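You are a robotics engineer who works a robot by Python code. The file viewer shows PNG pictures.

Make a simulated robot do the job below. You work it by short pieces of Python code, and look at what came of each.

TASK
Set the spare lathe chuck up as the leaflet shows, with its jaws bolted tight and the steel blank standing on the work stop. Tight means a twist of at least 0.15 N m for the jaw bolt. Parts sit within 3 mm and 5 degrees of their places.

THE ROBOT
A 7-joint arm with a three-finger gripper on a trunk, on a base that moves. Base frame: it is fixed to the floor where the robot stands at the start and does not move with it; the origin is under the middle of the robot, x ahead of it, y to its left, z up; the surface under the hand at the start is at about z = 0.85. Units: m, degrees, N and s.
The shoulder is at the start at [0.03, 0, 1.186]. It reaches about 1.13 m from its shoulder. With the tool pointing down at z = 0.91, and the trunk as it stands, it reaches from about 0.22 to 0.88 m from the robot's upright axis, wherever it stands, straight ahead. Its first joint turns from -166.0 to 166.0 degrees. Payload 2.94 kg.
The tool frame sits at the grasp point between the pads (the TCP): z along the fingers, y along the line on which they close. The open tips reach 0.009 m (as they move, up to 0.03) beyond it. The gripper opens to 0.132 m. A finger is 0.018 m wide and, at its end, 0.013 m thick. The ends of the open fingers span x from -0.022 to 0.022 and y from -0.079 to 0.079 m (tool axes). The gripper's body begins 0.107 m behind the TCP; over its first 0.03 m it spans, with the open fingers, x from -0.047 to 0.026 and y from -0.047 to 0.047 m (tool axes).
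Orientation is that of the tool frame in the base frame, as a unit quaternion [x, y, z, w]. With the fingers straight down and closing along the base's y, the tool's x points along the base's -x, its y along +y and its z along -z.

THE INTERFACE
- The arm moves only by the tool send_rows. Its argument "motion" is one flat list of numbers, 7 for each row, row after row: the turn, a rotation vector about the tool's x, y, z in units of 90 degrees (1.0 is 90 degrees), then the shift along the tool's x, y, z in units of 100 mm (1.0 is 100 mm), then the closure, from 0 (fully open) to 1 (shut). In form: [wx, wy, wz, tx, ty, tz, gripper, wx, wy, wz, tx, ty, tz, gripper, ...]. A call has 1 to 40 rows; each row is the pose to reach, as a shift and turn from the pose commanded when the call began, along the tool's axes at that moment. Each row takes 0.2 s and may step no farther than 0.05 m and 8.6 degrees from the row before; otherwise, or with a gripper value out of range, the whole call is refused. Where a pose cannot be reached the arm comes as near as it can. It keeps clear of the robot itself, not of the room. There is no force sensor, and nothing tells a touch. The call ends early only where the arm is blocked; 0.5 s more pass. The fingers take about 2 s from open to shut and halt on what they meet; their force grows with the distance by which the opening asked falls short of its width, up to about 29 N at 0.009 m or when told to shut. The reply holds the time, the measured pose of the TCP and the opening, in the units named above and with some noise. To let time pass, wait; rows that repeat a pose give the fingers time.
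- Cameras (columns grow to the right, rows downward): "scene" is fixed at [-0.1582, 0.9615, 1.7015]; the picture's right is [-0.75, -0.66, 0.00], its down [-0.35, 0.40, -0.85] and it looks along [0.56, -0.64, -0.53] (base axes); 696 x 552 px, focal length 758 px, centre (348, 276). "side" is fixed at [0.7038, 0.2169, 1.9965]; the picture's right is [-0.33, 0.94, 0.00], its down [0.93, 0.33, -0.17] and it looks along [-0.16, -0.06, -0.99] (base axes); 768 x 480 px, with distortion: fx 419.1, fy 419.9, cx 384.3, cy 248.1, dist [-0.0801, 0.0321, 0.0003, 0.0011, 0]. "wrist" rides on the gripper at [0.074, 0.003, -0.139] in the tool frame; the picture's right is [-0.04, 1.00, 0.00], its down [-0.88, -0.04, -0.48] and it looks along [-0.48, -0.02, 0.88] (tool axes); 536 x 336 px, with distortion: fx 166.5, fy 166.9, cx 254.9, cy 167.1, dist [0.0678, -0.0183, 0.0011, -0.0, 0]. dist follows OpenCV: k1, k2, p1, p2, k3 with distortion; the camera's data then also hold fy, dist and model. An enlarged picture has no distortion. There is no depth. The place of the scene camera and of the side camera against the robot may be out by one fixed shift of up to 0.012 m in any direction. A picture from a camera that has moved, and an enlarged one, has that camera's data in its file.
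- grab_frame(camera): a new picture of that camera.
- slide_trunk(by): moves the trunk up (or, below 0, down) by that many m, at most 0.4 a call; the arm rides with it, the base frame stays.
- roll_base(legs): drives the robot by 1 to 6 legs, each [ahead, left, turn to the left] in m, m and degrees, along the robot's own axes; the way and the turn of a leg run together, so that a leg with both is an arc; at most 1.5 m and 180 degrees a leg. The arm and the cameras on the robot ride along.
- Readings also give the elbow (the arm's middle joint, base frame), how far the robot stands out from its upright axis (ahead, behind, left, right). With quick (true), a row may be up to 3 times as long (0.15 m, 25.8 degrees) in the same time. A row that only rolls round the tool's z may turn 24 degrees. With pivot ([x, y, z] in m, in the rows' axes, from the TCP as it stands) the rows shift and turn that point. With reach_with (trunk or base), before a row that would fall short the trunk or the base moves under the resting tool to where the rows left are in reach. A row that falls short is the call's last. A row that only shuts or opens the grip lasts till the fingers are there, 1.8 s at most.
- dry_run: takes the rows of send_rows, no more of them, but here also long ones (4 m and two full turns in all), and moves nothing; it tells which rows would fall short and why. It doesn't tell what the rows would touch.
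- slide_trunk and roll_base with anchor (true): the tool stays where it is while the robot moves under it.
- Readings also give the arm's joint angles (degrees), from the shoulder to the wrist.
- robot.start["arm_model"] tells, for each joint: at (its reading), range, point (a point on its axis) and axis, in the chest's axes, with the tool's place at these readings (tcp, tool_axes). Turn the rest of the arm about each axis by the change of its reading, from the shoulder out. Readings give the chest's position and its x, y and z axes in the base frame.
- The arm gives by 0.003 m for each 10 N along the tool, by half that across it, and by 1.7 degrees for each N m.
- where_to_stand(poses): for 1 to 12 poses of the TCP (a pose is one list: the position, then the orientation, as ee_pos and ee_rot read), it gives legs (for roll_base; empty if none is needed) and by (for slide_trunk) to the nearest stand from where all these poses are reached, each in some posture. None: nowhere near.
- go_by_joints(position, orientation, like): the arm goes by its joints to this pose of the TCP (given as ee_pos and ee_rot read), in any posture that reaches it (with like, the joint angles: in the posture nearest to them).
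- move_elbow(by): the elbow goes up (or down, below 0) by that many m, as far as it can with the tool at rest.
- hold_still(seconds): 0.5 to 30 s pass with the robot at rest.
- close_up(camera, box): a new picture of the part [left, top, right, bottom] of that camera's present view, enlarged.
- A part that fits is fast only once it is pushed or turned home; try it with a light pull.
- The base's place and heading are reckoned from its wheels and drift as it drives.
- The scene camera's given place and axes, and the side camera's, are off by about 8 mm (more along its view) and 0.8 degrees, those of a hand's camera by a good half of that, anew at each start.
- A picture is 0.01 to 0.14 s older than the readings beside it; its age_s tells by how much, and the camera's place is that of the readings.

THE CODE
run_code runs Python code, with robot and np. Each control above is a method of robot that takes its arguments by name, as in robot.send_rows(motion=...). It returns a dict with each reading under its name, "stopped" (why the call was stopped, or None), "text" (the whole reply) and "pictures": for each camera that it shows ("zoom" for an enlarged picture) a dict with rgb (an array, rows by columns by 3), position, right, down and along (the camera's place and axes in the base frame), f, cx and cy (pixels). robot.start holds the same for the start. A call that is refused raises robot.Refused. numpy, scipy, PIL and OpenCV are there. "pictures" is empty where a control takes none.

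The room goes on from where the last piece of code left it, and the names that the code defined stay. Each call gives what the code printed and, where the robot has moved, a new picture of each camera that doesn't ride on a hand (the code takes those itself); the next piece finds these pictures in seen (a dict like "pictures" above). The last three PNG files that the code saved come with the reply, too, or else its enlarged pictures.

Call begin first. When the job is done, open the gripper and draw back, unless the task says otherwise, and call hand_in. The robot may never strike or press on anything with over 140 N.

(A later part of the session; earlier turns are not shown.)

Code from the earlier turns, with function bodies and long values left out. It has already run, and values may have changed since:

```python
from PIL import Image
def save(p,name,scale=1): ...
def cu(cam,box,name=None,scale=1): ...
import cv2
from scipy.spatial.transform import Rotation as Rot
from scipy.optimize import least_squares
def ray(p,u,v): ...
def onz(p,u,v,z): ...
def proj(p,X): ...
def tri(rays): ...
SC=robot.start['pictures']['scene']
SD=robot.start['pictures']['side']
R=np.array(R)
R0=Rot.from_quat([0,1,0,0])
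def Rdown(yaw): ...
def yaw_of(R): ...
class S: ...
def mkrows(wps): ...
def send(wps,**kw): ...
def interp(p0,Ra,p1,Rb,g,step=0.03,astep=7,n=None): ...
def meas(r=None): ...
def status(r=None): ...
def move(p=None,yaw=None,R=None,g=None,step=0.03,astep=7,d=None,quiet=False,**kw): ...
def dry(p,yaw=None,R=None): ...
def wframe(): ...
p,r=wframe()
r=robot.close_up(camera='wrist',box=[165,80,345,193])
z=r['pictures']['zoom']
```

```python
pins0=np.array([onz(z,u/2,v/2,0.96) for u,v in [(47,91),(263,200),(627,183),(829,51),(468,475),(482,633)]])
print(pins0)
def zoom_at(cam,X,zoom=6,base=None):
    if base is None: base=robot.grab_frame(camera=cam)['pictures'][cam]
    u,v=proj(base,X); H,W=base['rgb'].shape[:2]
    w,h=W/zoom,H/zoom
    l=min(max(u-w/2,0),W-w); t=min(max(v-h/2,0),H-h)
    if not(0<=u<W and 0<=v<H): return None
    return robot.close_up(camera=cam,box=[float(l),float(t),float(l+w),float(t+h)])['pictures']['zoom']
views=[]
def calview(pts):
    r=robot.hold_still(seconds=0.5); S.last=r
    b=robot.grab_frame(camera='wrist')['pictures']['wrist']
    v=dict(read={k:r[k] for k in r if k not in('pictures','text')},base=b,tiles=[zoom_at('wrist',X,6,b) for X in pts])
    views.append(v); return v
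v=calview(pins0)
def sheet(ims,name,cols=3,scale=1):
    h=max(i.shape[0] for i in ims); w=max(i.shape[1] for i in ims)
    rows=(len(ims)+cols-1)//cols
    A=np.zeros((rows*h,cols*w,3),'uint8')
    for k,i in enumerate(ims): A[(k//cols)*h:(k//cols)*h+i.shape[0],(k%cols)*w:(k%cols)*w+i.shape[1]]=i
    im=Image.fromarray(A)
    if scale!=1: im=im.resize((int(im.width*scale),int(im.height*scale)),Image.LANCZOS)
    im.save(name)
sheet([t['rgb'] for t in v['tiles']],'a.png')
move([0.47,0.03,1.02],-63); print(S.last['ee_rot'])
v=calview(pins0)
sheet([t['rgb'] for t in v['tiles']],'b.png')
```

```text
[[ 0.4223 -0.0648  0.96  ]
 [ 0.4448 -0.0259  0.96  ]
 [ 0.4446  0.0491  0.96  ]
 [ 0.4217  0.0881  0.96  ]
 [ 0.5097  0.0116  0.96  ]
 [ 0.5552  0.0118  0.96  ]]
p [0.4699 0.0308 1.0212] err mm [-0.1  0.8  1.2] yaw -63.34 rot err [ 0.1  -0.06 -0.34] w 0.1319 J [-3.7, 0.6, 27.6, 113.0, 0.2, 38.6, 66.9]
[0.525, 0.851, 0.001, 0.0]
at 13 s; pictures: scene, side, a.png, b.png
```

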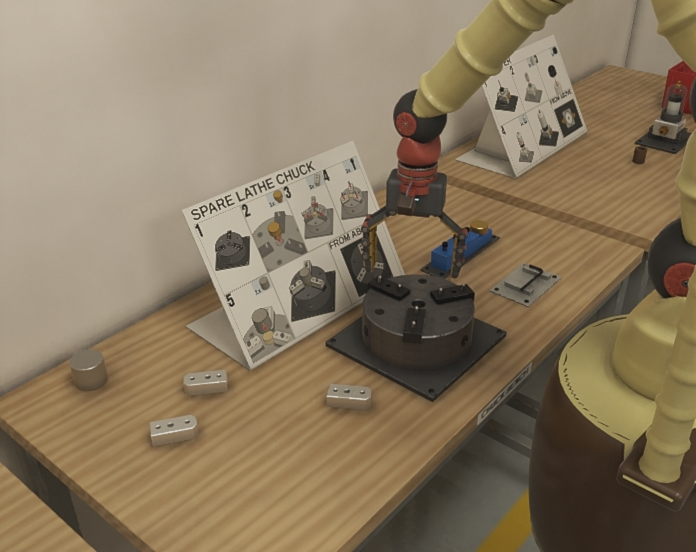

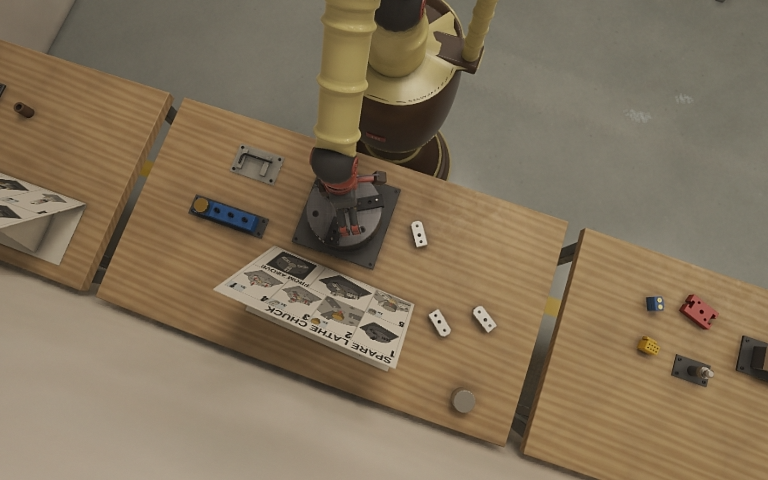

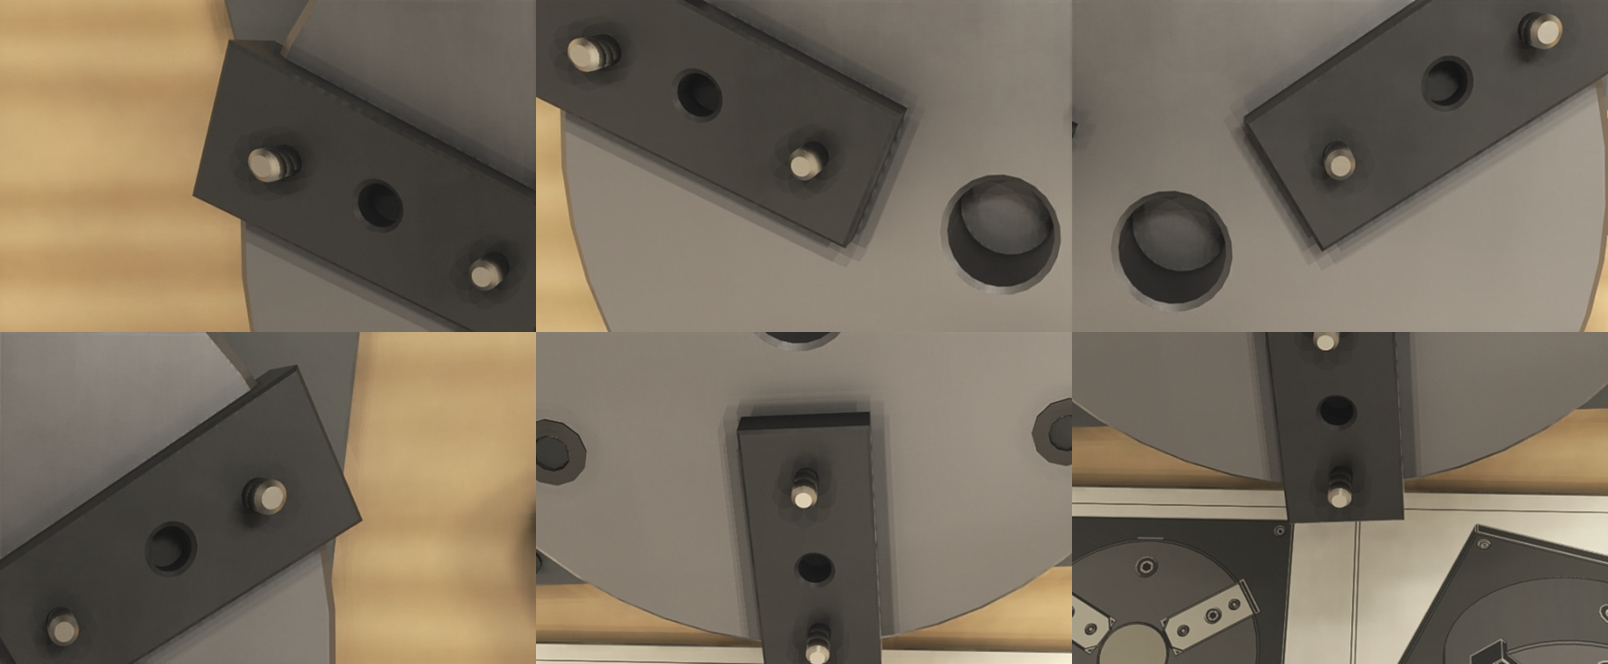

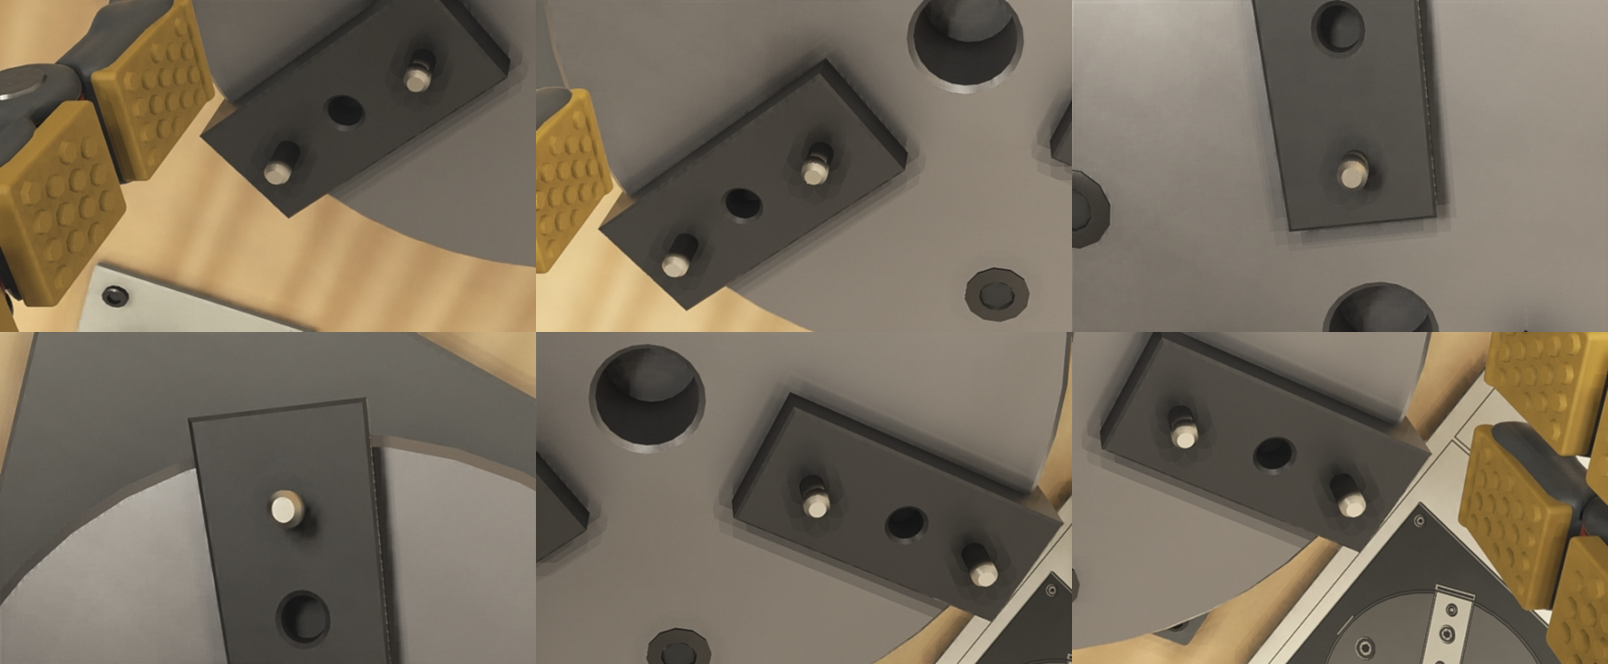

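```python
for p,y in [([0.46,0.01,1.01],-120),([0.47,0.01,1.0],-155),([0.45,0.03,1.07],-95),([0.49,0.0,1.0],-25),([0.44,0.01,1.08],10),([0.48,0.03,1.0],45),([0.47,0.02,1.03],90),([0.47,0.01,1.0],125),([0.46,0.01,1.04],155),([0.47,0.0,1.06],60),([0.47,0.012,0.995],0)]:
    move(p,y); v=calview(pins0)
import pickle; pickle.dump(views,open('views.pkl','wb'))
ims=[]
for v in views:
    for t,X in zip(v['tiles'],pins0):
        if t is None: ims.append(np.zeros((110,110,3),'uint8')); continue
        u,w=proj(t,X); ims.append(cv2.getRectSubPix(np.ascontiguousarray(t['rgb']),(110,110),(float(u),float(w))))
sheet(ims,'a.png',cols=12)
```

```text
p [0.4588 0.0091 1.0105] err mm [-1.2 -0.9  0.5] yaw -120.10 rot err [ 0.   0.  -0.1] w 0.1319 J [-1.2, -0.1, 28.8, 114.3, -0.1, 36.9, 121.4]
p [0.469  0.0094 0.9994] err mm [-1.  -0.6 -0.6] yaw -155.04 rot err [-0.07  0.34 -0.04] w 0.1319 J [-1.2, 1.8, 29.3, 112.6, 0.0, 36.4, 156.4]
p [0.4491 0.0309 1.0707] err mm [-0.9  0.9  0.7] yaw -94.62 rot err [0.08 0.08 0.38] w 0.1319 J [-4.0, -5.2, 25.4, 114.8, 0.2, 44.9, 98.5]
p [ 0.4889 -0.0001  1.0009] err mm [-1.1 -0.1  0.9] yaw -24.82 rot err [0.02 0.11 0.18] w 0.1319 J [0.1, 3.7, 29.3, 109.6, 0.0, 37.4, 24.9]
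p [0.4369 0.0124 1.08  ] err mm [-3.1  2.4  0. ] yaw 9.98 rot err [-0.08 -0.35 -0.02] w 0.1319 J [-1.4, -7.6, 25.5, 116.2, -0.1, 45.5, -8.5]
p [0.4795 0.031  1.0029] err mm [-0.5  1.   2.9] yaw 44.92 rot err [ 0.26 -0.02 -0.08] w 0.1319 J [-3.7, 2.3, 29.8, 110.7, 0.4, 37.0, -41.5]
p [0.4693 0.019  1.0306] err mm [-0.7 -1.   0.6] yaw 90.00 rot err [-0.16  0.16 -0.  ] w 0.1319 J [-2.5, -0.9, 28.4, 112.0, -0.1, 40.5, -87.5]
p [0.4677 0.0106 1.002 ] err mm [-2.3  0.6  2. ] yaw 124.72 rot err [ 0.    0.26 -0.28] w 0.1319 J [-1.3, 1.2, 30.7, 112.0, 0.1, 36.1, -123.7]
p [0.4581 0.0101 1.0425] err mm [-1.9  0.1  2.5] yaw 155.29 rot err [-0.02 -0.11  0.29] w 0.1319 J [-1.2, -3.0, 28.4, 113.6, 0.0, 40.8, -153.9]
p [ 0.4689 -0.      1.0615] err mm [-1.1 -0.   1.5] yaw 60.00 rot err [0.04 0.16 0.  ] w 0.1319 J [0.1, -3.1, 27.2, 111.8, 0.1, 44.0, -60.2]
p [0.4685 0.0133 0.997 ] err mm [-1.5  1.3  2. ] yaw -0.11 rot err [-0.11  0.46 -0.11] w 0.1319 J [-1.6, 1.4, 31.6, 111.4, -0.1, 35.8, 1.8]
at 41 s; pictures: scene, side, a.png
```

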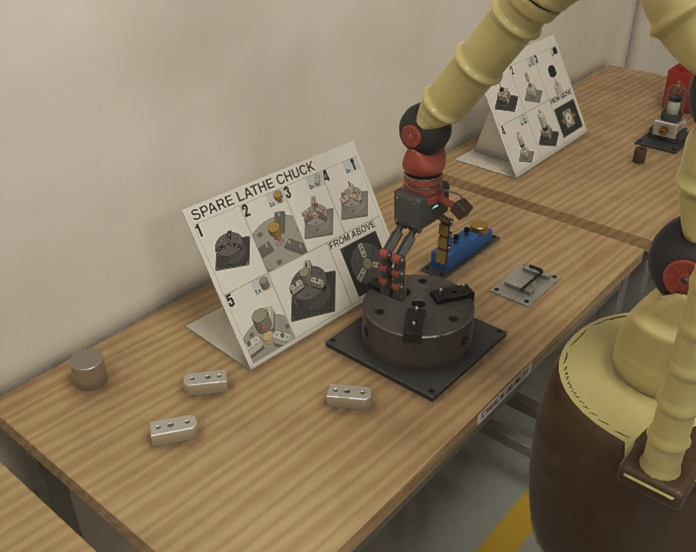

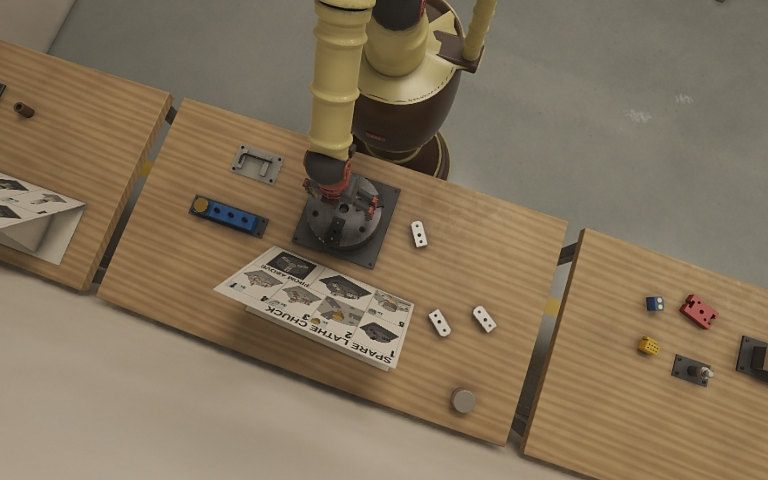

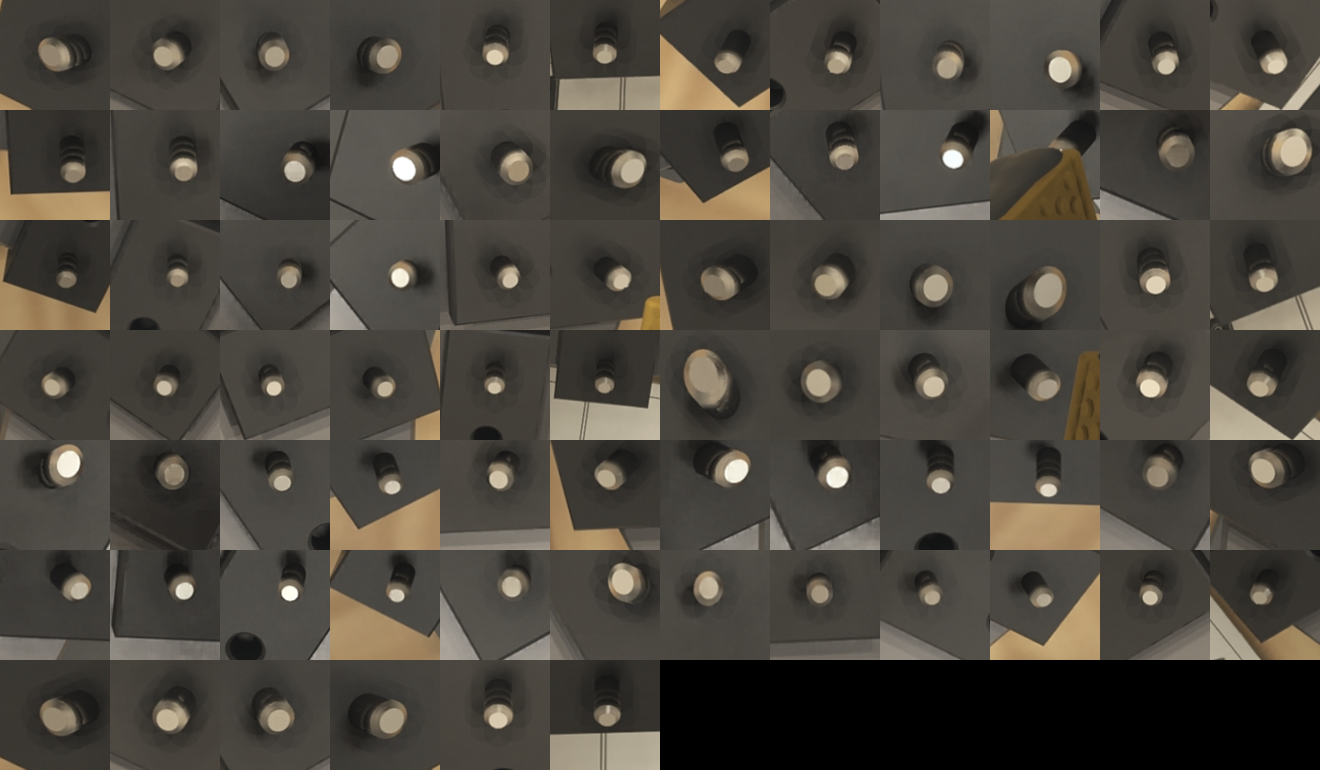

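```python
from scipy import ndimage as ndi
def ortho(p,C,half,res,ax=None,ay=None):
    # plane image centred at C; columns along ax, rows along ay
    ax=np.array([0,-1,0.]) if ax is None else np.array(ax); ay=np.array([-1,0,0.]) if ay is None else np.array(ay)
    hx,hy=(half,half) if np.isscalar(half) else half
    nx=int(round(hx/res)); ny=int(round(hy/res))
    a,b=np.meshgrid(np.arange(-nx,nx+1)*res,np.arange(-ny,ny+1)*res)
    X=np.array(C)+a[...,None]*ax+b[...,None]*ay
    uv=proj(p,X.reshape(-1,3)).reshape(a.shape+(2,)).astype('float32')
    return cv2.remap(np.ascontiguousarray(p['rgb']),uv[...,0],uv[...,1],cv2.INTER_CUBIC),X
def circ_find(img,res,radii,search,sign=0,pw=0.5):
    g=img.astype('float32').mean(2); g=ndi.gaussian_filter(g,1.0)
    gy,gx=np.gradient(g); n=g.shape[0]//2; m=g.shape[1]//2
    th=np.linspace(0,2*np.pi,48,endpoint=False); c,s=np.cos(th),np.sin(th)
    k=int(search/res); best=None
    yy,xx=np.mgrid[-k:k+1,-k:k+1]
    for r in radii:
        sc=np.zeros(yy.shape)
        for ci,si in zip(c,s):
            co=[n+yy+si*r/res,m+xx+ci*r/res]
            a=ndi.map_coordinates(gx,co,order=1); b=ndi.map_coordinates(gy,co,order=1)
            rad=a*ci+b*si; tan=np.abs(-a*si+b*ci)
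            rad=np.abs(rad) if sign==0 else rad*sign
            sc+=np.maximum(rad-tan,0)**pw
        i=np.unravel_index(sc.argmax(),sc.shape)
        if best is None or sc[i]>best[0]: best=(sc[i],m+xx[i],n+yy[i],r)
    return best
obs=[]; ims=[]
for vi,v in enumerate(views):
    for k,(t,X) in enumerate(zip(v['tiles'],pins0)):
        im,G=ortho(t,X,0.010,0.0001)
        b=circ_find(im,0.0001,[0.0017,0.0018,0.0019],0.007,sign=-1)
        uv=proj(t,G[b[2],b[1]]); obs.append((vi,k,t,uv,b[0],b[3]))
        im=im.copy(); cv2.circle(im,(int(b[1]),int(b[2])),int(round(b[3]/0.0001)),(255,0,0),1); ims.append(cv2.getRectSubPix(im,(110,110),(float(b[1]),float(b[2]))))
sheet(ims,'a.png',cols=12)
print([o[5] for o in obs])
```

```text
[0.0019, 0.0019, 0.0019, 0.0019, 0.0019, 0.0019, 0.0019, 0.0019, 0.0019, 0.0019, 0.0019, 0.0019, 0.0019, 0.0019, 0.0019, 0.0019, 0.0019, 0.0019, 0.0017, 0.0018, 0.0019, 0.0017, 0.0018, 0.0019, 0.0019, 0.0019, 0.0019, 0.0019, 0.0019, 0.0019, 0.0019, 0.0019, 0.0019, 0.0019, 0.0019, 0.0019, 0.0019, 0.0019, 0.0019, 0.0019, 0.0019, 0.0019, 0.0019, 0.0019, 0.0019, 0.0019, 0.0019, 0.0019, 0.0019, 0.0019, 0.0019, 0.0019, 0.0019, 0.0019, 0.0019, 0.0019, 0.0019, 0.0019, 0.0019, 0.0019, 0.0019, 0.0019, 0.0019, 0.0019, 0.0019, 0.0019, 0.0019, 0.0019, 0.0019, 0.0019, 0.0019, 0.0019, 0.0019, 0.0019, 0.0019, 0.0019, 0.0019, 0.0019]
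at 41 s; pictures: a.png
```

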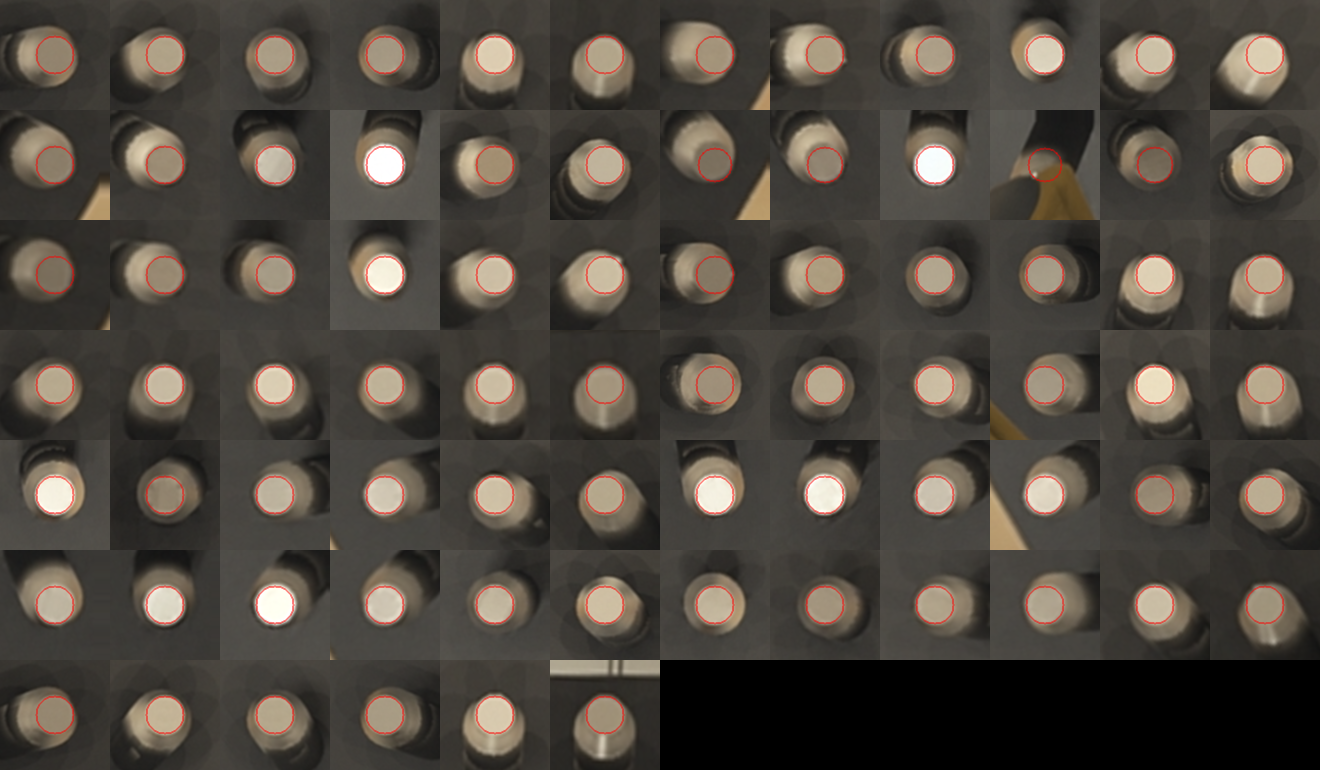

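```python
def addobs(vi,pts):
    for k,(t,X) in enumerate(zip(views[vi]['tiles'],pts)):
        if t is None: continue
        im,G=ortho(t,X,0.010,0.0001)
        b=circ_find(im,0.0001,[0.0019],0.007,sign=-1)
        obs.append((vi,k,t,proj(t,G[b[2],b[1]]),b[0],b[3]))
move([0.47,0.012,1.04],0)
for p,rv in [([0.47,0.012,1.04],[22,0,0]),([0.47,0.012,1.04],[-22,0,0]),([0.47,0.012,1.04],[0,22,0]),([0.47,0.012,1.04],[0,-15,0])]:
    R=Rot.from_rotvec(rv,degrees=True)*R0
    move(p,R=R); calview(pins0); addobs(len(views)-1,pins0)
move([0.47,0.012,1.04],0)
def camR(p): return np.stack([p['right'],p['down'],p['along']],1)
def corr(p,x):
    M=camR(p); q=dict(p); q['position']=np.array(p['position'])+M@x[:3]
    M2=M@Rot.from_rotvec(x[3:6]).as_matrix(); q['right'],q['down'],q['along']=M2.T
    if len(x)>6:
        q['f']=p['f']*(1+x[6]); 
        if 'fy' in p: q['fy']=p['fy']*(1+x[7])
        else: q['fy']=p['f']*(1+x[7])
    return q
def res(x,nc):
    P=x[nc:].reshape(-1,3); o=[]
    for vi,k,t,uv,_,_ in obs:
        o.append(proj(corr(t,x[:nc]),P[k])-uv)
    return np.concatenate(o)
for nc in (6,8):
    sol=least_squares(res,np.r_[np.zeros(nc),pins0.ravel()],args=(nc,),loss='soft_l1',f_scale=1.0,x_scale=0.001)
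    e=res(sol.x,nc).reshape(-1,2)
    print(sol.x[:3]*1000,np.degrees(sol.x[3:6]),sol.x[6:nc]); print(sol.x[nc:].reshape(-1,3)); print('med',np.median(np.linalg.norm(e,axis=1)))
    for vi in range(len(views)):
        print(vi,np.median([e[i] for i,o in enumerate(obs) if o[0]==vi],0).round(2),end=' ')
    print()
```

```text
p [0.4683 0.0123 1.0424] err mm [-1.7  0.3  2.4] yaw 0.23 rot err [0.   0.23 0.23] w 0.1319 J [-1.5, -1.7, 28.7, 111.5, 0.0, 41.6, 1.3]
p [0.4681 0.0123 1.0429] err mm [-1.9  0.3  2.9] yaw 0.23 rot err [ 0.01 -0.04  0.22] w 0.1319 J [11.5, -0.3, 31.0, 109.8, 29.6, 48.1, -33.4]
p [0.4681 0.0125 1.0423] err mm [-1.9  0.5  2.3] yaw -0.12 rot err [-0.26  0.2  -0.16] w 0.1319 J [-14.4, 0.7, 30.2, 109.5, -28.9, 49.1, 35.4]
p [0.4686 0.0123 1.0421] err mm [-1.4  0.3  2.1] yaw 0.23 rot err [-0.18  0.01  0.27] w 0.1319 J [-1.3, 12.9, 24.2, 98.9, 0.3, 65.9, 0.9]
p [0.4674 0.0122 1.0415] err mm [-2.6  0.2  1.5] yaw -0.12 rot err [-0.21 -0.06 -0.14] w 0.1319 J [-1.8, -10.8, 32.4, 120.4, -1.7, 22.9, 3.5]
p [0.4691 0.0128 1.0404] err mm [-0.9  0.8  0.4] yaw 0.00 rot err [-0.11 -0.   -0.  ] w 0.1319 J [-1.5, -1.9, 28.6, 111.7, 0.0, 41.3, 1.5]
[-0.4853 -1.1386  1.1883] [-0.0812 -0.3991  0.0483] []
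[[ 0.4226 -0.0687  0.957 ]
 [ 0.4457 -0.0289  0.957 ]
 [ 0.4458  0.0472  0.9572]
 [ 0.4229  0.087   0.957 ]
 [ 0.5118  0.009   0.9568]
 [ 0.5581  0.0088  0.9565]]
med 2.7516566072797213
0 [-0.58  3.75] 1 [-0.45 -2.87] 2 [ 0.55 -2.61] 3 [3.24 1.53] 4 [0.82 0.08] 5 [0.61 0.26] 6 [-0.11 -2.08] 7 [-0.67 -5.95] 8 [-4.3   2.99] 9 [ 3.51 -0.28] 10 [-1.22  2.41] 11 [2.97 1.08] 12 [-6.09 -0.35] 13 [ 0.21 -0.28] 14 [0.42 0.2 ] 15 [-1.26  0.01] 16 [0.62 0.44] 
[-0.5202 -1.4334  1.4124] [-0.1339 -0.3919  0.0484] [-0.0025  0.0006]
[[ 0.4226 -0.0687  0.9571]
 [ 0.4457 -0.0289  0.9569]
 [ 0.4458  0.0472  0.9572]
 [ 0.423   0.0869  0.9571]
 [ 0.5118  0.009   0.9567]
 [ 0.5581  0.0089  0.9565]]
med 2.6665330691952773
0 [-0.4   3.61] 1 [-0.49 -2.56] 2 [ 0.57 -2.83] 3 [3.37 1.14] 4 [0.75 0.05] 5 [0.46 0.58] 6 [-0.06 -2.19] 7 [-0.41 -6.21] 8 [-4.41  2.94] 9 [ 3.49 -0.4 ] 10 [-1.21  2.29] 11 [2.54 1.03] 12 [-6.02 -0.08] 13 [ 0.3  -0.45] 14 [0.37 0.28] 15 [-1.38  0.22] 16 [0.53 0.3 ]
at 52 s; pictures: scene, side, 185_zoom.png, 186_zoom.png, 187_zoom.png
```

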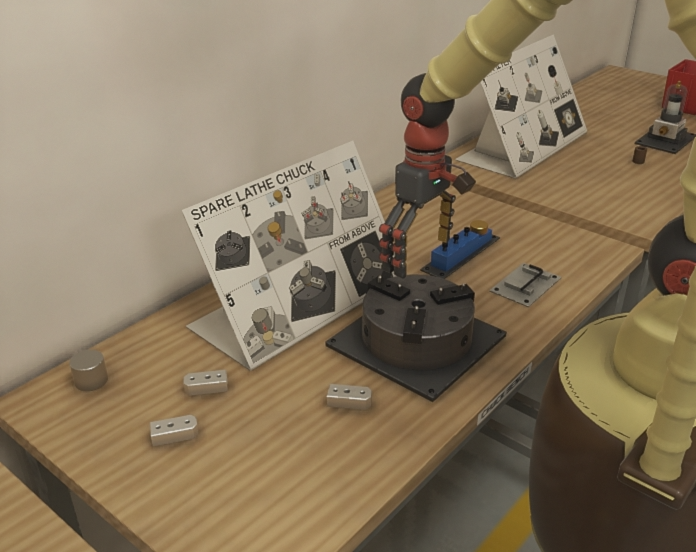

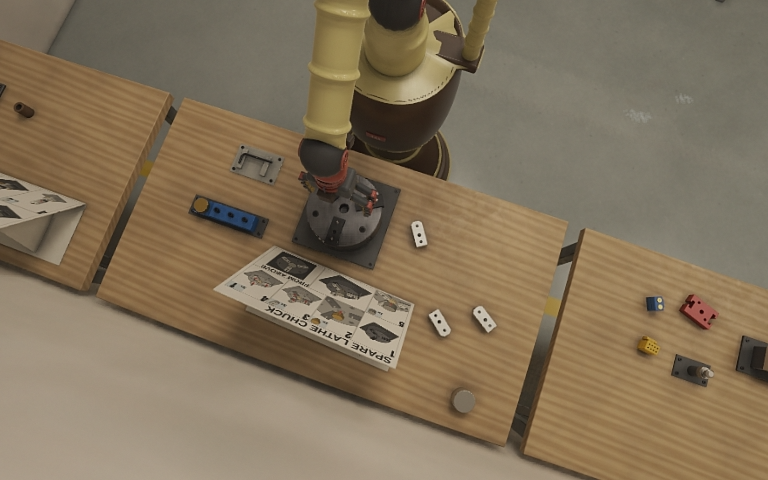

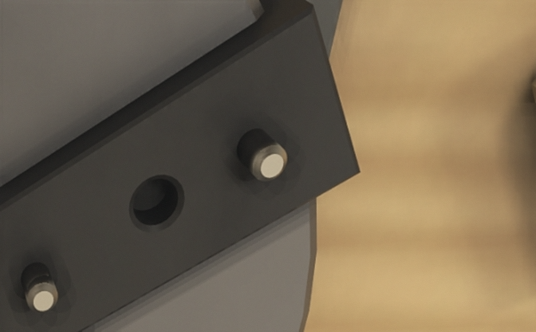

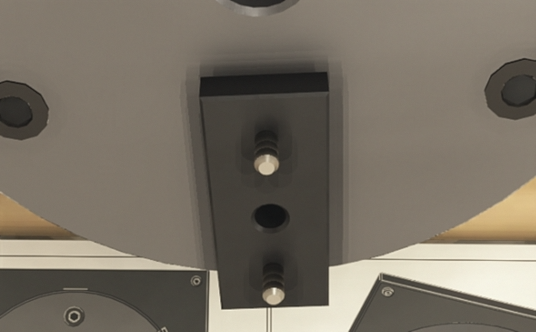

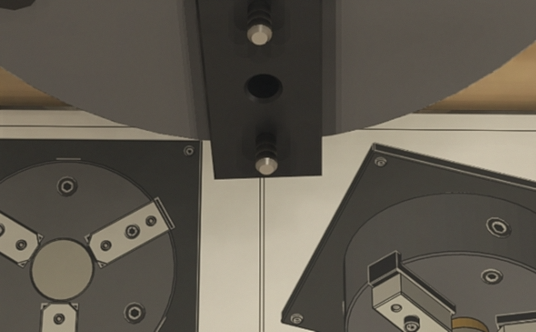

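```python
obs=[o for o in obs if not (o[0]==3 and o[1]==3)]
def vshift(p,y,c):
    # base-frame small motion about point c (the TCP)
    q=dict(p); Rm=Rot.from_rotvec(y[3:6]).as_matrix()
    q['position']=c+Rm@(p['position']-c)+y[:3]
    for k in ('right','down','along'): q[k]=Rm@p[k]
    return q
NV=len(views)
def res2(x,sp=0.0005,sr=np.radians(0.15)):
    P=x[6:24].reshape(-1,3); Y=x[24:].reshape(-1,6); o=[]
    for vi,k,t,uv,_,_ in obs:
        o.append((proj(vshift(corr(t,x[:6]),Y[vi],np.array(views[vi]['read']['ee_pos'])),P[k])-uv)/0.5)
    return np.r_[np.concatenate(o),(Y[:,:3]/sp).ravel(),(Y[:,3:]/sr).ravel()]
sol2=least_squares(res2,np.r_[sol.x[:6],sol.x[8:],np.zeros(6*NV)],loss='soft_l1',f_scale=2.0,x_scale=0.001)
x=sol2.x; e=res2(x)[:2*len(obs)].reshape(-1,2)*0.5
print(x[:3]*1000,np.degrees(x[3:6])); PINS=x[6:24].reshape(-1,3); print(PINS.round(5)); print(np.median(np.linalg.norm(e,axis=1)),np.abs(e).max())
Y=x[24:].reshape(-1,6); print(np.c_[Y[:,:3]*1000,np.degrees(Y[:,3:])].round(2))
C=PINS.mean(0); print(C,np.linalg.norm((PINS-C)[:,:2],axis=1),np.degrees(np.arctan2((PINS-C)[:,1],(PINS-C)[:,0])))
# nominal mount from readings
for v in views:
    p,R=meas(v['read']); b=v['base']
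    print(R.inv().apply(b['position']-p), Rot.from_matrix(R.as_matrix().T@camR(b)).as_rotvec(degrees=True).round(2), v['read']['robot x, y, heading'], v['read']['chest position'])
```

```text
[-1.1882 -0.4141  4.2127] [ 0.1306 -0.125  -0.4149]
[[ 0.4242 -0.0677  0.9582]
 [ 0.4466 -0.0283  0.9581]
 [ 0.4461  0.0465  0.958 ]
 [ 0.4231  0.0854  0.9581]
 [ 0.5111  0.0095  0.958 ]
 [ 0.5564  0.0099  0.9578]]
0.21230568557620075 0.8182071770529546
[[ 0.35 -0.21  0.26 -0.08 -0.06 -0.02]
 [-0.35  0.42  0.17 -0.05  0.12 -0.08]
 [ 0.51  0.15 -0.94  0.04 -0.07  0.01]
 [ 0.09 -0.66  0.1   0.08  0.    0.03]
 [ 0.4  -0.62 -0.84 -0.06  0.04  0.08]
 [-0.14  0.49  0.5   0.14 -0.02  0.1 ]
 [-0.12 -0.19  0.75 -0.03  0.05 -0.01]
 [-0.67 -0.89 -0.93 -0.07  0.07 -0.06]
 [ 0.94  0.64 -0.18  0.03 -0.08  0.03]
 [-0.55  0.12 -1.05 -0.1   0.06  0.03]
 [-0.01  0.58  0.24 -0.02 -0.   -0.04]
 [-0.24  0.66  0.22  0.07 -0.01 -0.04]
 [-0.15 -1.06  0.48 -0.03 -0.09 -0.02]
 [-0.29 -0.04  0.23  0.    0.05 -0.09]
 [ 0.03  0.46  0.67  0.06 -0.05 -0.08]
 [-0.04 -0.73  0.21  0.11 -0.13  0.11]
 [ 0.42  0.4  -0.61  0.    0.08  0.06]]
[0.4679 0.0092 0.958 ] [0.0884 0.0432 0.0432 0.0884 0.0432 0.0885] [-119.5975 -119.5727  120.4029  120.4478    0.4317    0.43  ]
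[ 0.0738  0.002  -0.1398] [-21.8  -22.67  90.43] [-0.0007, 0.0019, -0.3] [0.0046, 0.0024, 1.1858]
[ 0.0721  0.0023 -0.1401] [-21.94 -22.85  90.31] [-0.0007, 0.0019, -0.3] [0.0045, 0.0023, 1.1859]
[ 0.0733  0.0033 -0.1414] [-21.96 -22.95  90.36] [-0.0007, 0.0019, -0.3] [0.0043, 0.0021, 1.1859]
[ 0.0738  0.0031 -0.1413] [-21.78 -22.91  90.37] [-0.0007, 0.0019, -0.3] [0.0046, 0.0022, 1.1858]
[ 0.0724  0.0025 -0.1417] [-21.85 -22.79  90.48] [-0.0007, 0.0019, -0.3] [0.004, 0.0023, 1.1859]
[ 0.0729  0.002  -0.1397] [-21.86 -22.89  90.4 ] [-0.0007, 0.0019, -0.3] [0.0044, 0.0002, 1.1855]
[ 0.0734  0.0006 -0.1398] [-21.94 -23.09  90.26] [-0.0007, 0.0019, -0.3] [0.0039, 0.0011, 1.1851]
[ 0.0731  0.0022 -0.1415] [-21.8  -22.74  90.31] [-0.0007, 0.0019, -0.3] [0.0046, 0.0018, 1.1854]
[ 0.0752  0.0039 -0.1414] [-21.91 -22.8   90.5 ] [-0.0007, 0.0019, -0.3] [0.0041, 0.0014, 1.1849]
[ 0.0757  0.0027 -0.1402] [-22.05 -22.94  90.3 ] [-0.0007, 0.0019, -0.3] [0.0055, 0.0004, 1.1889]
[ 0.0739  0.0048 -0.1408] [-21.92 -22.85  90.25] [-0.0007, 0.0019, -0.3] [0.0035, 0.0013, 1.1887]
[ 0.0752  0.0022 -0.1404] [-21.87 -22.89  90.37] [-0.0007, 0.0019, -0.3] [0.0042, 0.0007, 1.1889]
[ 0.0738  0.0023 -0.1395] [-21.83 -22.66  90.39] [-0.0007, 0.0019, -0.3] [0.0045, 0.0008, 1.1889]
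[ 0.0725  0.0023 -0.1395] [-21.77 -22.79  90.4 ] [-0.0007, 0.0019, -0.3] [0.0052, 0.0006, 1.1887]
[ 0.0734  0.0018 -0.1376] [-21.99 -22.95  90.27] [-0.0007, 0.0019, -0.3] [0.0045, 0.0013, 1.1896]
[ 0.0735  0.0017 -0.1397] [-21.76 -22.63  90.5 ] [-0.0007, 0.0019, -0.3] [0.0056, 0.0013, 1.189]
[ 0.0741  0.0011 -0.1399] [-21.94 -22.97  90.45] [-0.0007, 0.0019, -0.3] [0.0031, 0.0002, 1.1886]
at 52 s; pictures: none, as the robot has not moved
```

```python
Mn=Rot.from_matrix([meas(v['read'])[1].as_matrix().T@camR(v['base']) for v in views]).mean()
tn=np.mean([meas(v['read'])[1].inv().apply(v['base']['position']-meas(v['read'])[0]) for v in views],0)
print(tn,Mn.as_matrix().T)
def withpose(p,pos,M):
    q=dict(p); q['position']=np.array(pos); q['right'],q['down'],q['along']=np.array(M).T; return q
def camfromtool(p,tp,tR,mt=None):
    mt=MT if mt is None else mt
    return withpose(p,tp+tR.apply(mt[0]),(tR*mt[1]).as_matrix())
def toolfromcam(p):
    tR=Rot.from_matrix(camR(p))*Mn.inv(); return p['position']-tR.apply(tn),tR
A=[meas(v['read']) for v in views]; B=[toolfromcam(v['base']) for v in views]
def res3(x,fs=False):
    mt=(tn+x[:3],Mn*Rot.from_rotvec(x[3:6])); P=x[6:24].reshape(-1,3); Y=x[24:].reshape(-1,6); o=[]; pr=[]
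    T=[(A[i][0]+Y[i,:3],Rot.from_rotvec(Y[i,3:])*A[i][1]) for i in range(NV)]
    for vi,k,t,uv,_,_ in obs: o.append((proj(camfromtool(t,*T[vi],mt),P[k])-uv)/0.3)
    for i in range(NV):
        pr+=[Y[i,:3]/0.0007,Y[i,3:]/np.radians(0.1),(T[i][0]-B[i][0])/0.0006,(T[i][1]*B[i][1].inv()).as_rotvec()/np.radians(0.1)]
    return np.r_[np.concatenate(o),np.concatenate(pr),x[:3]/0.004,x[3:6]/np.radians(0.4)]
sol3=least_squares(res3,np.r_[np.zeros(6),PINS.ravel(),np.zeros(6*NV)],x_scale=0.001)
x=sol3.x; cov=np.linalg.inv(sol3.jac.T@sol3.jac); sd=np.sqrt(np.diag(cov))
print(x[:3]*1000,np.degrees(x[3:6]),sd[:3]*1000,np.degrees(sd[3:6])); PINS=x[6:24].reshape(-1,3); print(PINS.round(5),sd[6:9]*1000)
MT=(tn+x[:3],Mn*Rot.from_rotvec(x[3:6]))
Y=x[24:].reshape(-1,6)
cmds=[[0.48,0.03,1.03],[0.47,0.03,1.02],[0.46,0.01,1.01],[0.47,0.01,1.0],[0.45,0.03,1.07],[0.49,0.0,1.0],[0.44,0.01,1.08],[0.48,0.03,1.0],[0.47,0.02,1.03],[0.47,0.01,1.0],[0.46,0.01,1.04],[0.47,0.0,1.06],[0.47,0.012,0.995]]+[[0.47,0.012,1.04]]*4
for i in range(NV):
    tp=A[i][0]+Y[i,:3]
    print(i,(Y[i,:3]*1000).round(1),((tp-B[i][0])*1000).round(1),'true-cmd',((tp-cmds[i])*1000).round(1),np.degrees(Y[i,3:]).round(2))
C=PINS.mean(0); print(C,np.linalg.norm((PINS-C)[:,:2],axis=1),np.degrees(np.arctan2((PINS-C)[:,1],(PINS-C)[:,0])))
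```

```text
[ 0.0737  0.0024 -0.1403] [[-0.0427  0.9991  0.0001]
 [-0.8791 -0.0376 -0.4751]
 [-0.4747 -0.0204  0.8799]]
[-1.5193 -1.0578  4.2468] [ 0.1209 -0.1447 -0.3601] [0.3138 0.2431 0.8123] [0.0298 0.0726 0.1233]
[[ 0.4241 -0.0672  0.9578]
 [ 0.4465 -0.0278  0.9577]
 [ 0.4461  0.047   0.9576]
 [ 0.4232  0.086   0.9576]
 [ 0.5111  0.01    0.9576]
 [ 0.5564  0.0103  0.9575]] [0.2852 0.3507 0.7233]
0 [-0.2 -0.1 -0.4] [0.3 0.1 0.3] true-cmd [0.9 0.2 0.8] [ 0.01  0.08 -0.04]
1 [ 0.3 -0.6  0.2] [-0.5  0.9  0.2] true-cmd [0.6 0.4 1.3] [-0.07  0.06 -0.02]
2 [ 0.8 -0.2  0.3] [ 0.4  0.7 -0.9] true-cmd [-0.5 -1.3  0.8] [-0.04  0.01 -0.01]
3 [ 0.4 -0.3  1. ] [-0.  -0.   0.1] true-cmd [-0.4 -0.8  0.4] [ 0.14  0.01 -0.  ]
4 [ 0.2 -1.2  0.5] [ 0.3 -0.1 -0.9] true-cmd [0.7 0.9 0.8] [-0.01  0.01 -0.02]
5 [0.2 0.  0. ] [-0.2  0.9  0.6] true-cmd [-0.6  0.   0.6] [ 0.06 -0.03  0.06]
6 [ 1.  -1.8  0.8] [-0.1  0.1  0.9] true-cmd [-2.1  0.6  1.3] [-0.1  -0.13  0.05]
7 [-0.4 -0.5  0.2] [-0.6 -0.6 -0.9] true-cmd [-0.7  1.1  1.9] [-0.1   0.1   0.02]
8 [-0.4 -0.4  0.9] [ 1.1  1.2 -0.2] true-cmd [-0.8 -1.3  1.1] [-0.03  0.   -0.07]
9 [ 0.  -0.9 -0.9] [-0.5  0.7 -1.1] true-cmd [-2.2 -0.3  1. ] [0.01 0.1  0.07]
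10 [-0.9 -1.1  0.8] [0.1 1.3 0.3] true-cmd [-1.4 -0.9  1.7] [-0.03  0.02  0.08]
11 [-0.6 -0.3  0.5] [-0.1  1.2  0.3] true-cmd [-2.1 -0.6  1.7] [ 0.01 -0.05 -0.05]
12 [-0.7 -0.6 -0.4] [-0.2 -0.7  0.5] true-cmd [-1.2  1.   1.5] [0.05 0.03 0.  ]
13 [ 0.5  0.3 -0.8] [-0.4  0.1  0.2] true-cmd [-1.5  0.6  2.1] [-0.    0.09 -0.06]
14 [ 0.6 -0.5 -1.3] [0.  1.  0.8] true-cmd [-0.9  0.3  1.5] [ 0.03 -0.1   0.03]
15 [-0.7 -0.9 -0.4] [ 0.  -0.3  0.2] true-cmd [-1.2 -0.2  0.4] [0.15 0.04 0.01]
16 [ 0.2 -0.7 -0.8] [ 0.3  0.8 -0.6] true-cmd [-1.2  0.1  1.2] [-0.02 -0.03 -0.04]
[0.4679 0.0097 0.9576] [0.0885 0.0432 0.0432 0.0884 0.0432 0.0885] [-119.6586 -119.6297  120.3383  120.3833    0.3665    0.3682]
at 52 s; pictures: none, as the robot has not moved
```

```python
TV=[(A[i][0]+Y[i,:3],Rot.from_rotvec(Y[i,3:])*A[i][1]) for i in range(NV)]
CC=PINS.mean(0); ANG=0.37
def rad(a): return np.array([np.cos(np.radians(a)),np.sin(np.radians(a)),0])
def tiles_of(i): return [camfromtool(t,*TV[i]) for t in views[i]['tiles'] if t is not None]
def best_tile(ts,X):
    def sc(t):
        u,v=proj(t,X); H,W=t['rgb'].shape[:2]; return min(u,W-u,v,H-v)
    return max(ts,key=sc)
def circ_tri(tl,X0,radii,search=0.003,sign=0,half=None,it=2,show=None,res=0.0001):
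    X=np.array(X0,float)
    for _ in range(it):
        rs=[];rr=[];ims=[]
        for t in tl:
            im,G=ortho(t,X,half or (max(radii)+search+0.001),res)
            b=circ_find(im,res,radii,search,sign=sign)
            o=t['position']; d=G[b[2],b[1]]-o; rs.append((o,d/np.linalg.norm(d))); rr.append(b[3])
            im=im.copy(); cv2.circle(im,(int(b[1]),int(b[2])),int(round(b[3]/res)),(255,0,0),1); ims.append(im)
        X,e=tri(rs)
    if show: sheet(ims,show,cols=4)
    return X,np.array(e)*1000,np.array(rr)*1000
Xh=CC+rad(ANG)*0.069+[0,0,-0.011]
print(circ_tri([best_tile(tiles_of(i),Xh) for i in [0,1,2,3,8,9,10,12]],Xh,np.arange(0.0046,0.0056,0.0001),show='a.png'))
Xb=CC+[0,0,-0.021]
print(circ_tri([best_tile(tiles_of(i),Xb) for i in [0,1,2,4,6,8,10,11]],Xb,np.arange(0.011,0.0145,0.0002),show='b.png',res=0.0002))
im,G=ortho(best_tile(tiles_of(10),Xh),Xh-[0.005,0,0],(0.025,0.045),0.0001); Image.fromarray(im).save('c.png')
```

```text
(array([0.5372, 0.0104, 0.9445]), array([0.2798, 0.2043, 0.271 , 0.3611, 0.413 , 0.2463, 0.1997, 0.7678]), array([4.6, 4.6, 4.6, 4.7, 4.6, 5.3, 5.3, 5.3]))
(array([0.4678, 0.0098, 0.9342]), array([0.6383, 0.0389, 0.1118, 0.1448, 0.5873, 0.1249, 0.1315, 0.278 ]), array([13. , 12.4, 12.4, 12.4, 14. , 14. , 14. , 12.4]))
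at 52 s; pictures: a.png, b.png, c.png
```

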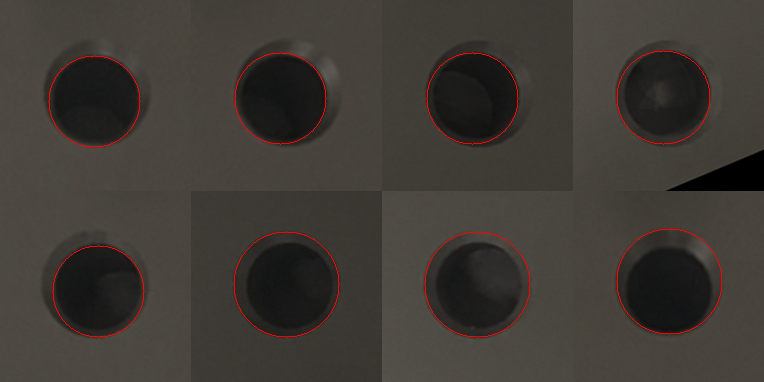

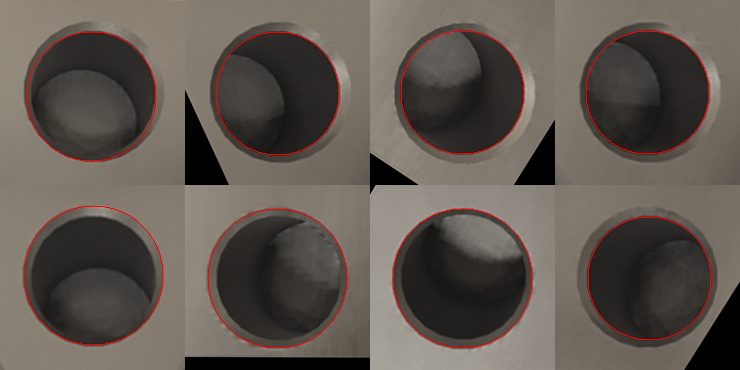

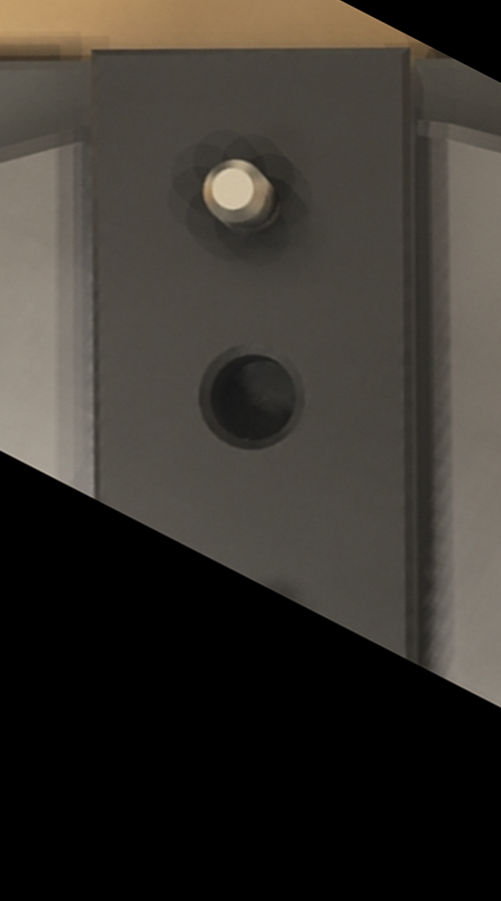

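```python
b0=camfromtool(views[0]['base'],*TV[0])
for u,v in [(225,371),(175,375),(128,376),(81,371)]: print(onz(b0,u/2,v/2,0.905))
def fused(r,b):
    pa,Ra=meas(r); pb,Rb=toolfromcam(b)
    return 0.42*pa+0.58*pb, Rot.concatenate([Ra,Rb]).mean()
def look(pts=(),zoom=6,hold=True):
    if hold: S.last=robot.hold_still(seconds=0.5)
    b=robot.grab_frame(camera='wrist')['pictures']['wrist']
    T=fused(S.last,b); bc=camfromtool(b,*T)
    ts=[zoom_at('wrist',X,zoom,bc) for X in pts]
    return dict(T=T,base=bc,tiles=[None if t is None else camfromtool(t,*T) for t in ts],cmd=(S.p.copy(),S.R),read={k:S.last[k] for k in S.last if k not in('pictures','text')})
rack0=[onz(b0,u/2,v/2,0.905) for u,v in [(225,371),(175,375),(128,376),(81,371)]]
move([0.47,-0.1,1.06],0)
move([0.57,-0.29,1.0],0)
RV=[look(rack0)]
save(RV[0]['base'],'a.png',2); sheet([t['rgb'] for t in RV[0]['tiles']],'b.png',cols=2)
```

```text
[ 0.5777 -0.2382  0.905 ]
[ 0.5801 -0.2836  0.905 ]
[ 0.5794 -0.3249  0.905 ]
[ 0.5723 -0.3626  0.905 ]
p [ 0.4678 -0.1013  1.0608] err mm [-2.2 -1.3  0.8] yaw 0.00 rot err [-0.11  0.    0.  ] w 0.1319 J [13.0, -1.8, 27.3, 110.0, 0.0, 44.3, -13.0]
p [ 0.5699 -0.289   1.    ] err mm [-0.1  1.   0. ] yaw 0.00 rot err [0. 0. 0.] w 0.1319 J [28.3, 21.9, 24.6, 86.0, 0.1, 47.3, -28.3]
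at 57 s; pictures: scene, side, a.png, b.png
```

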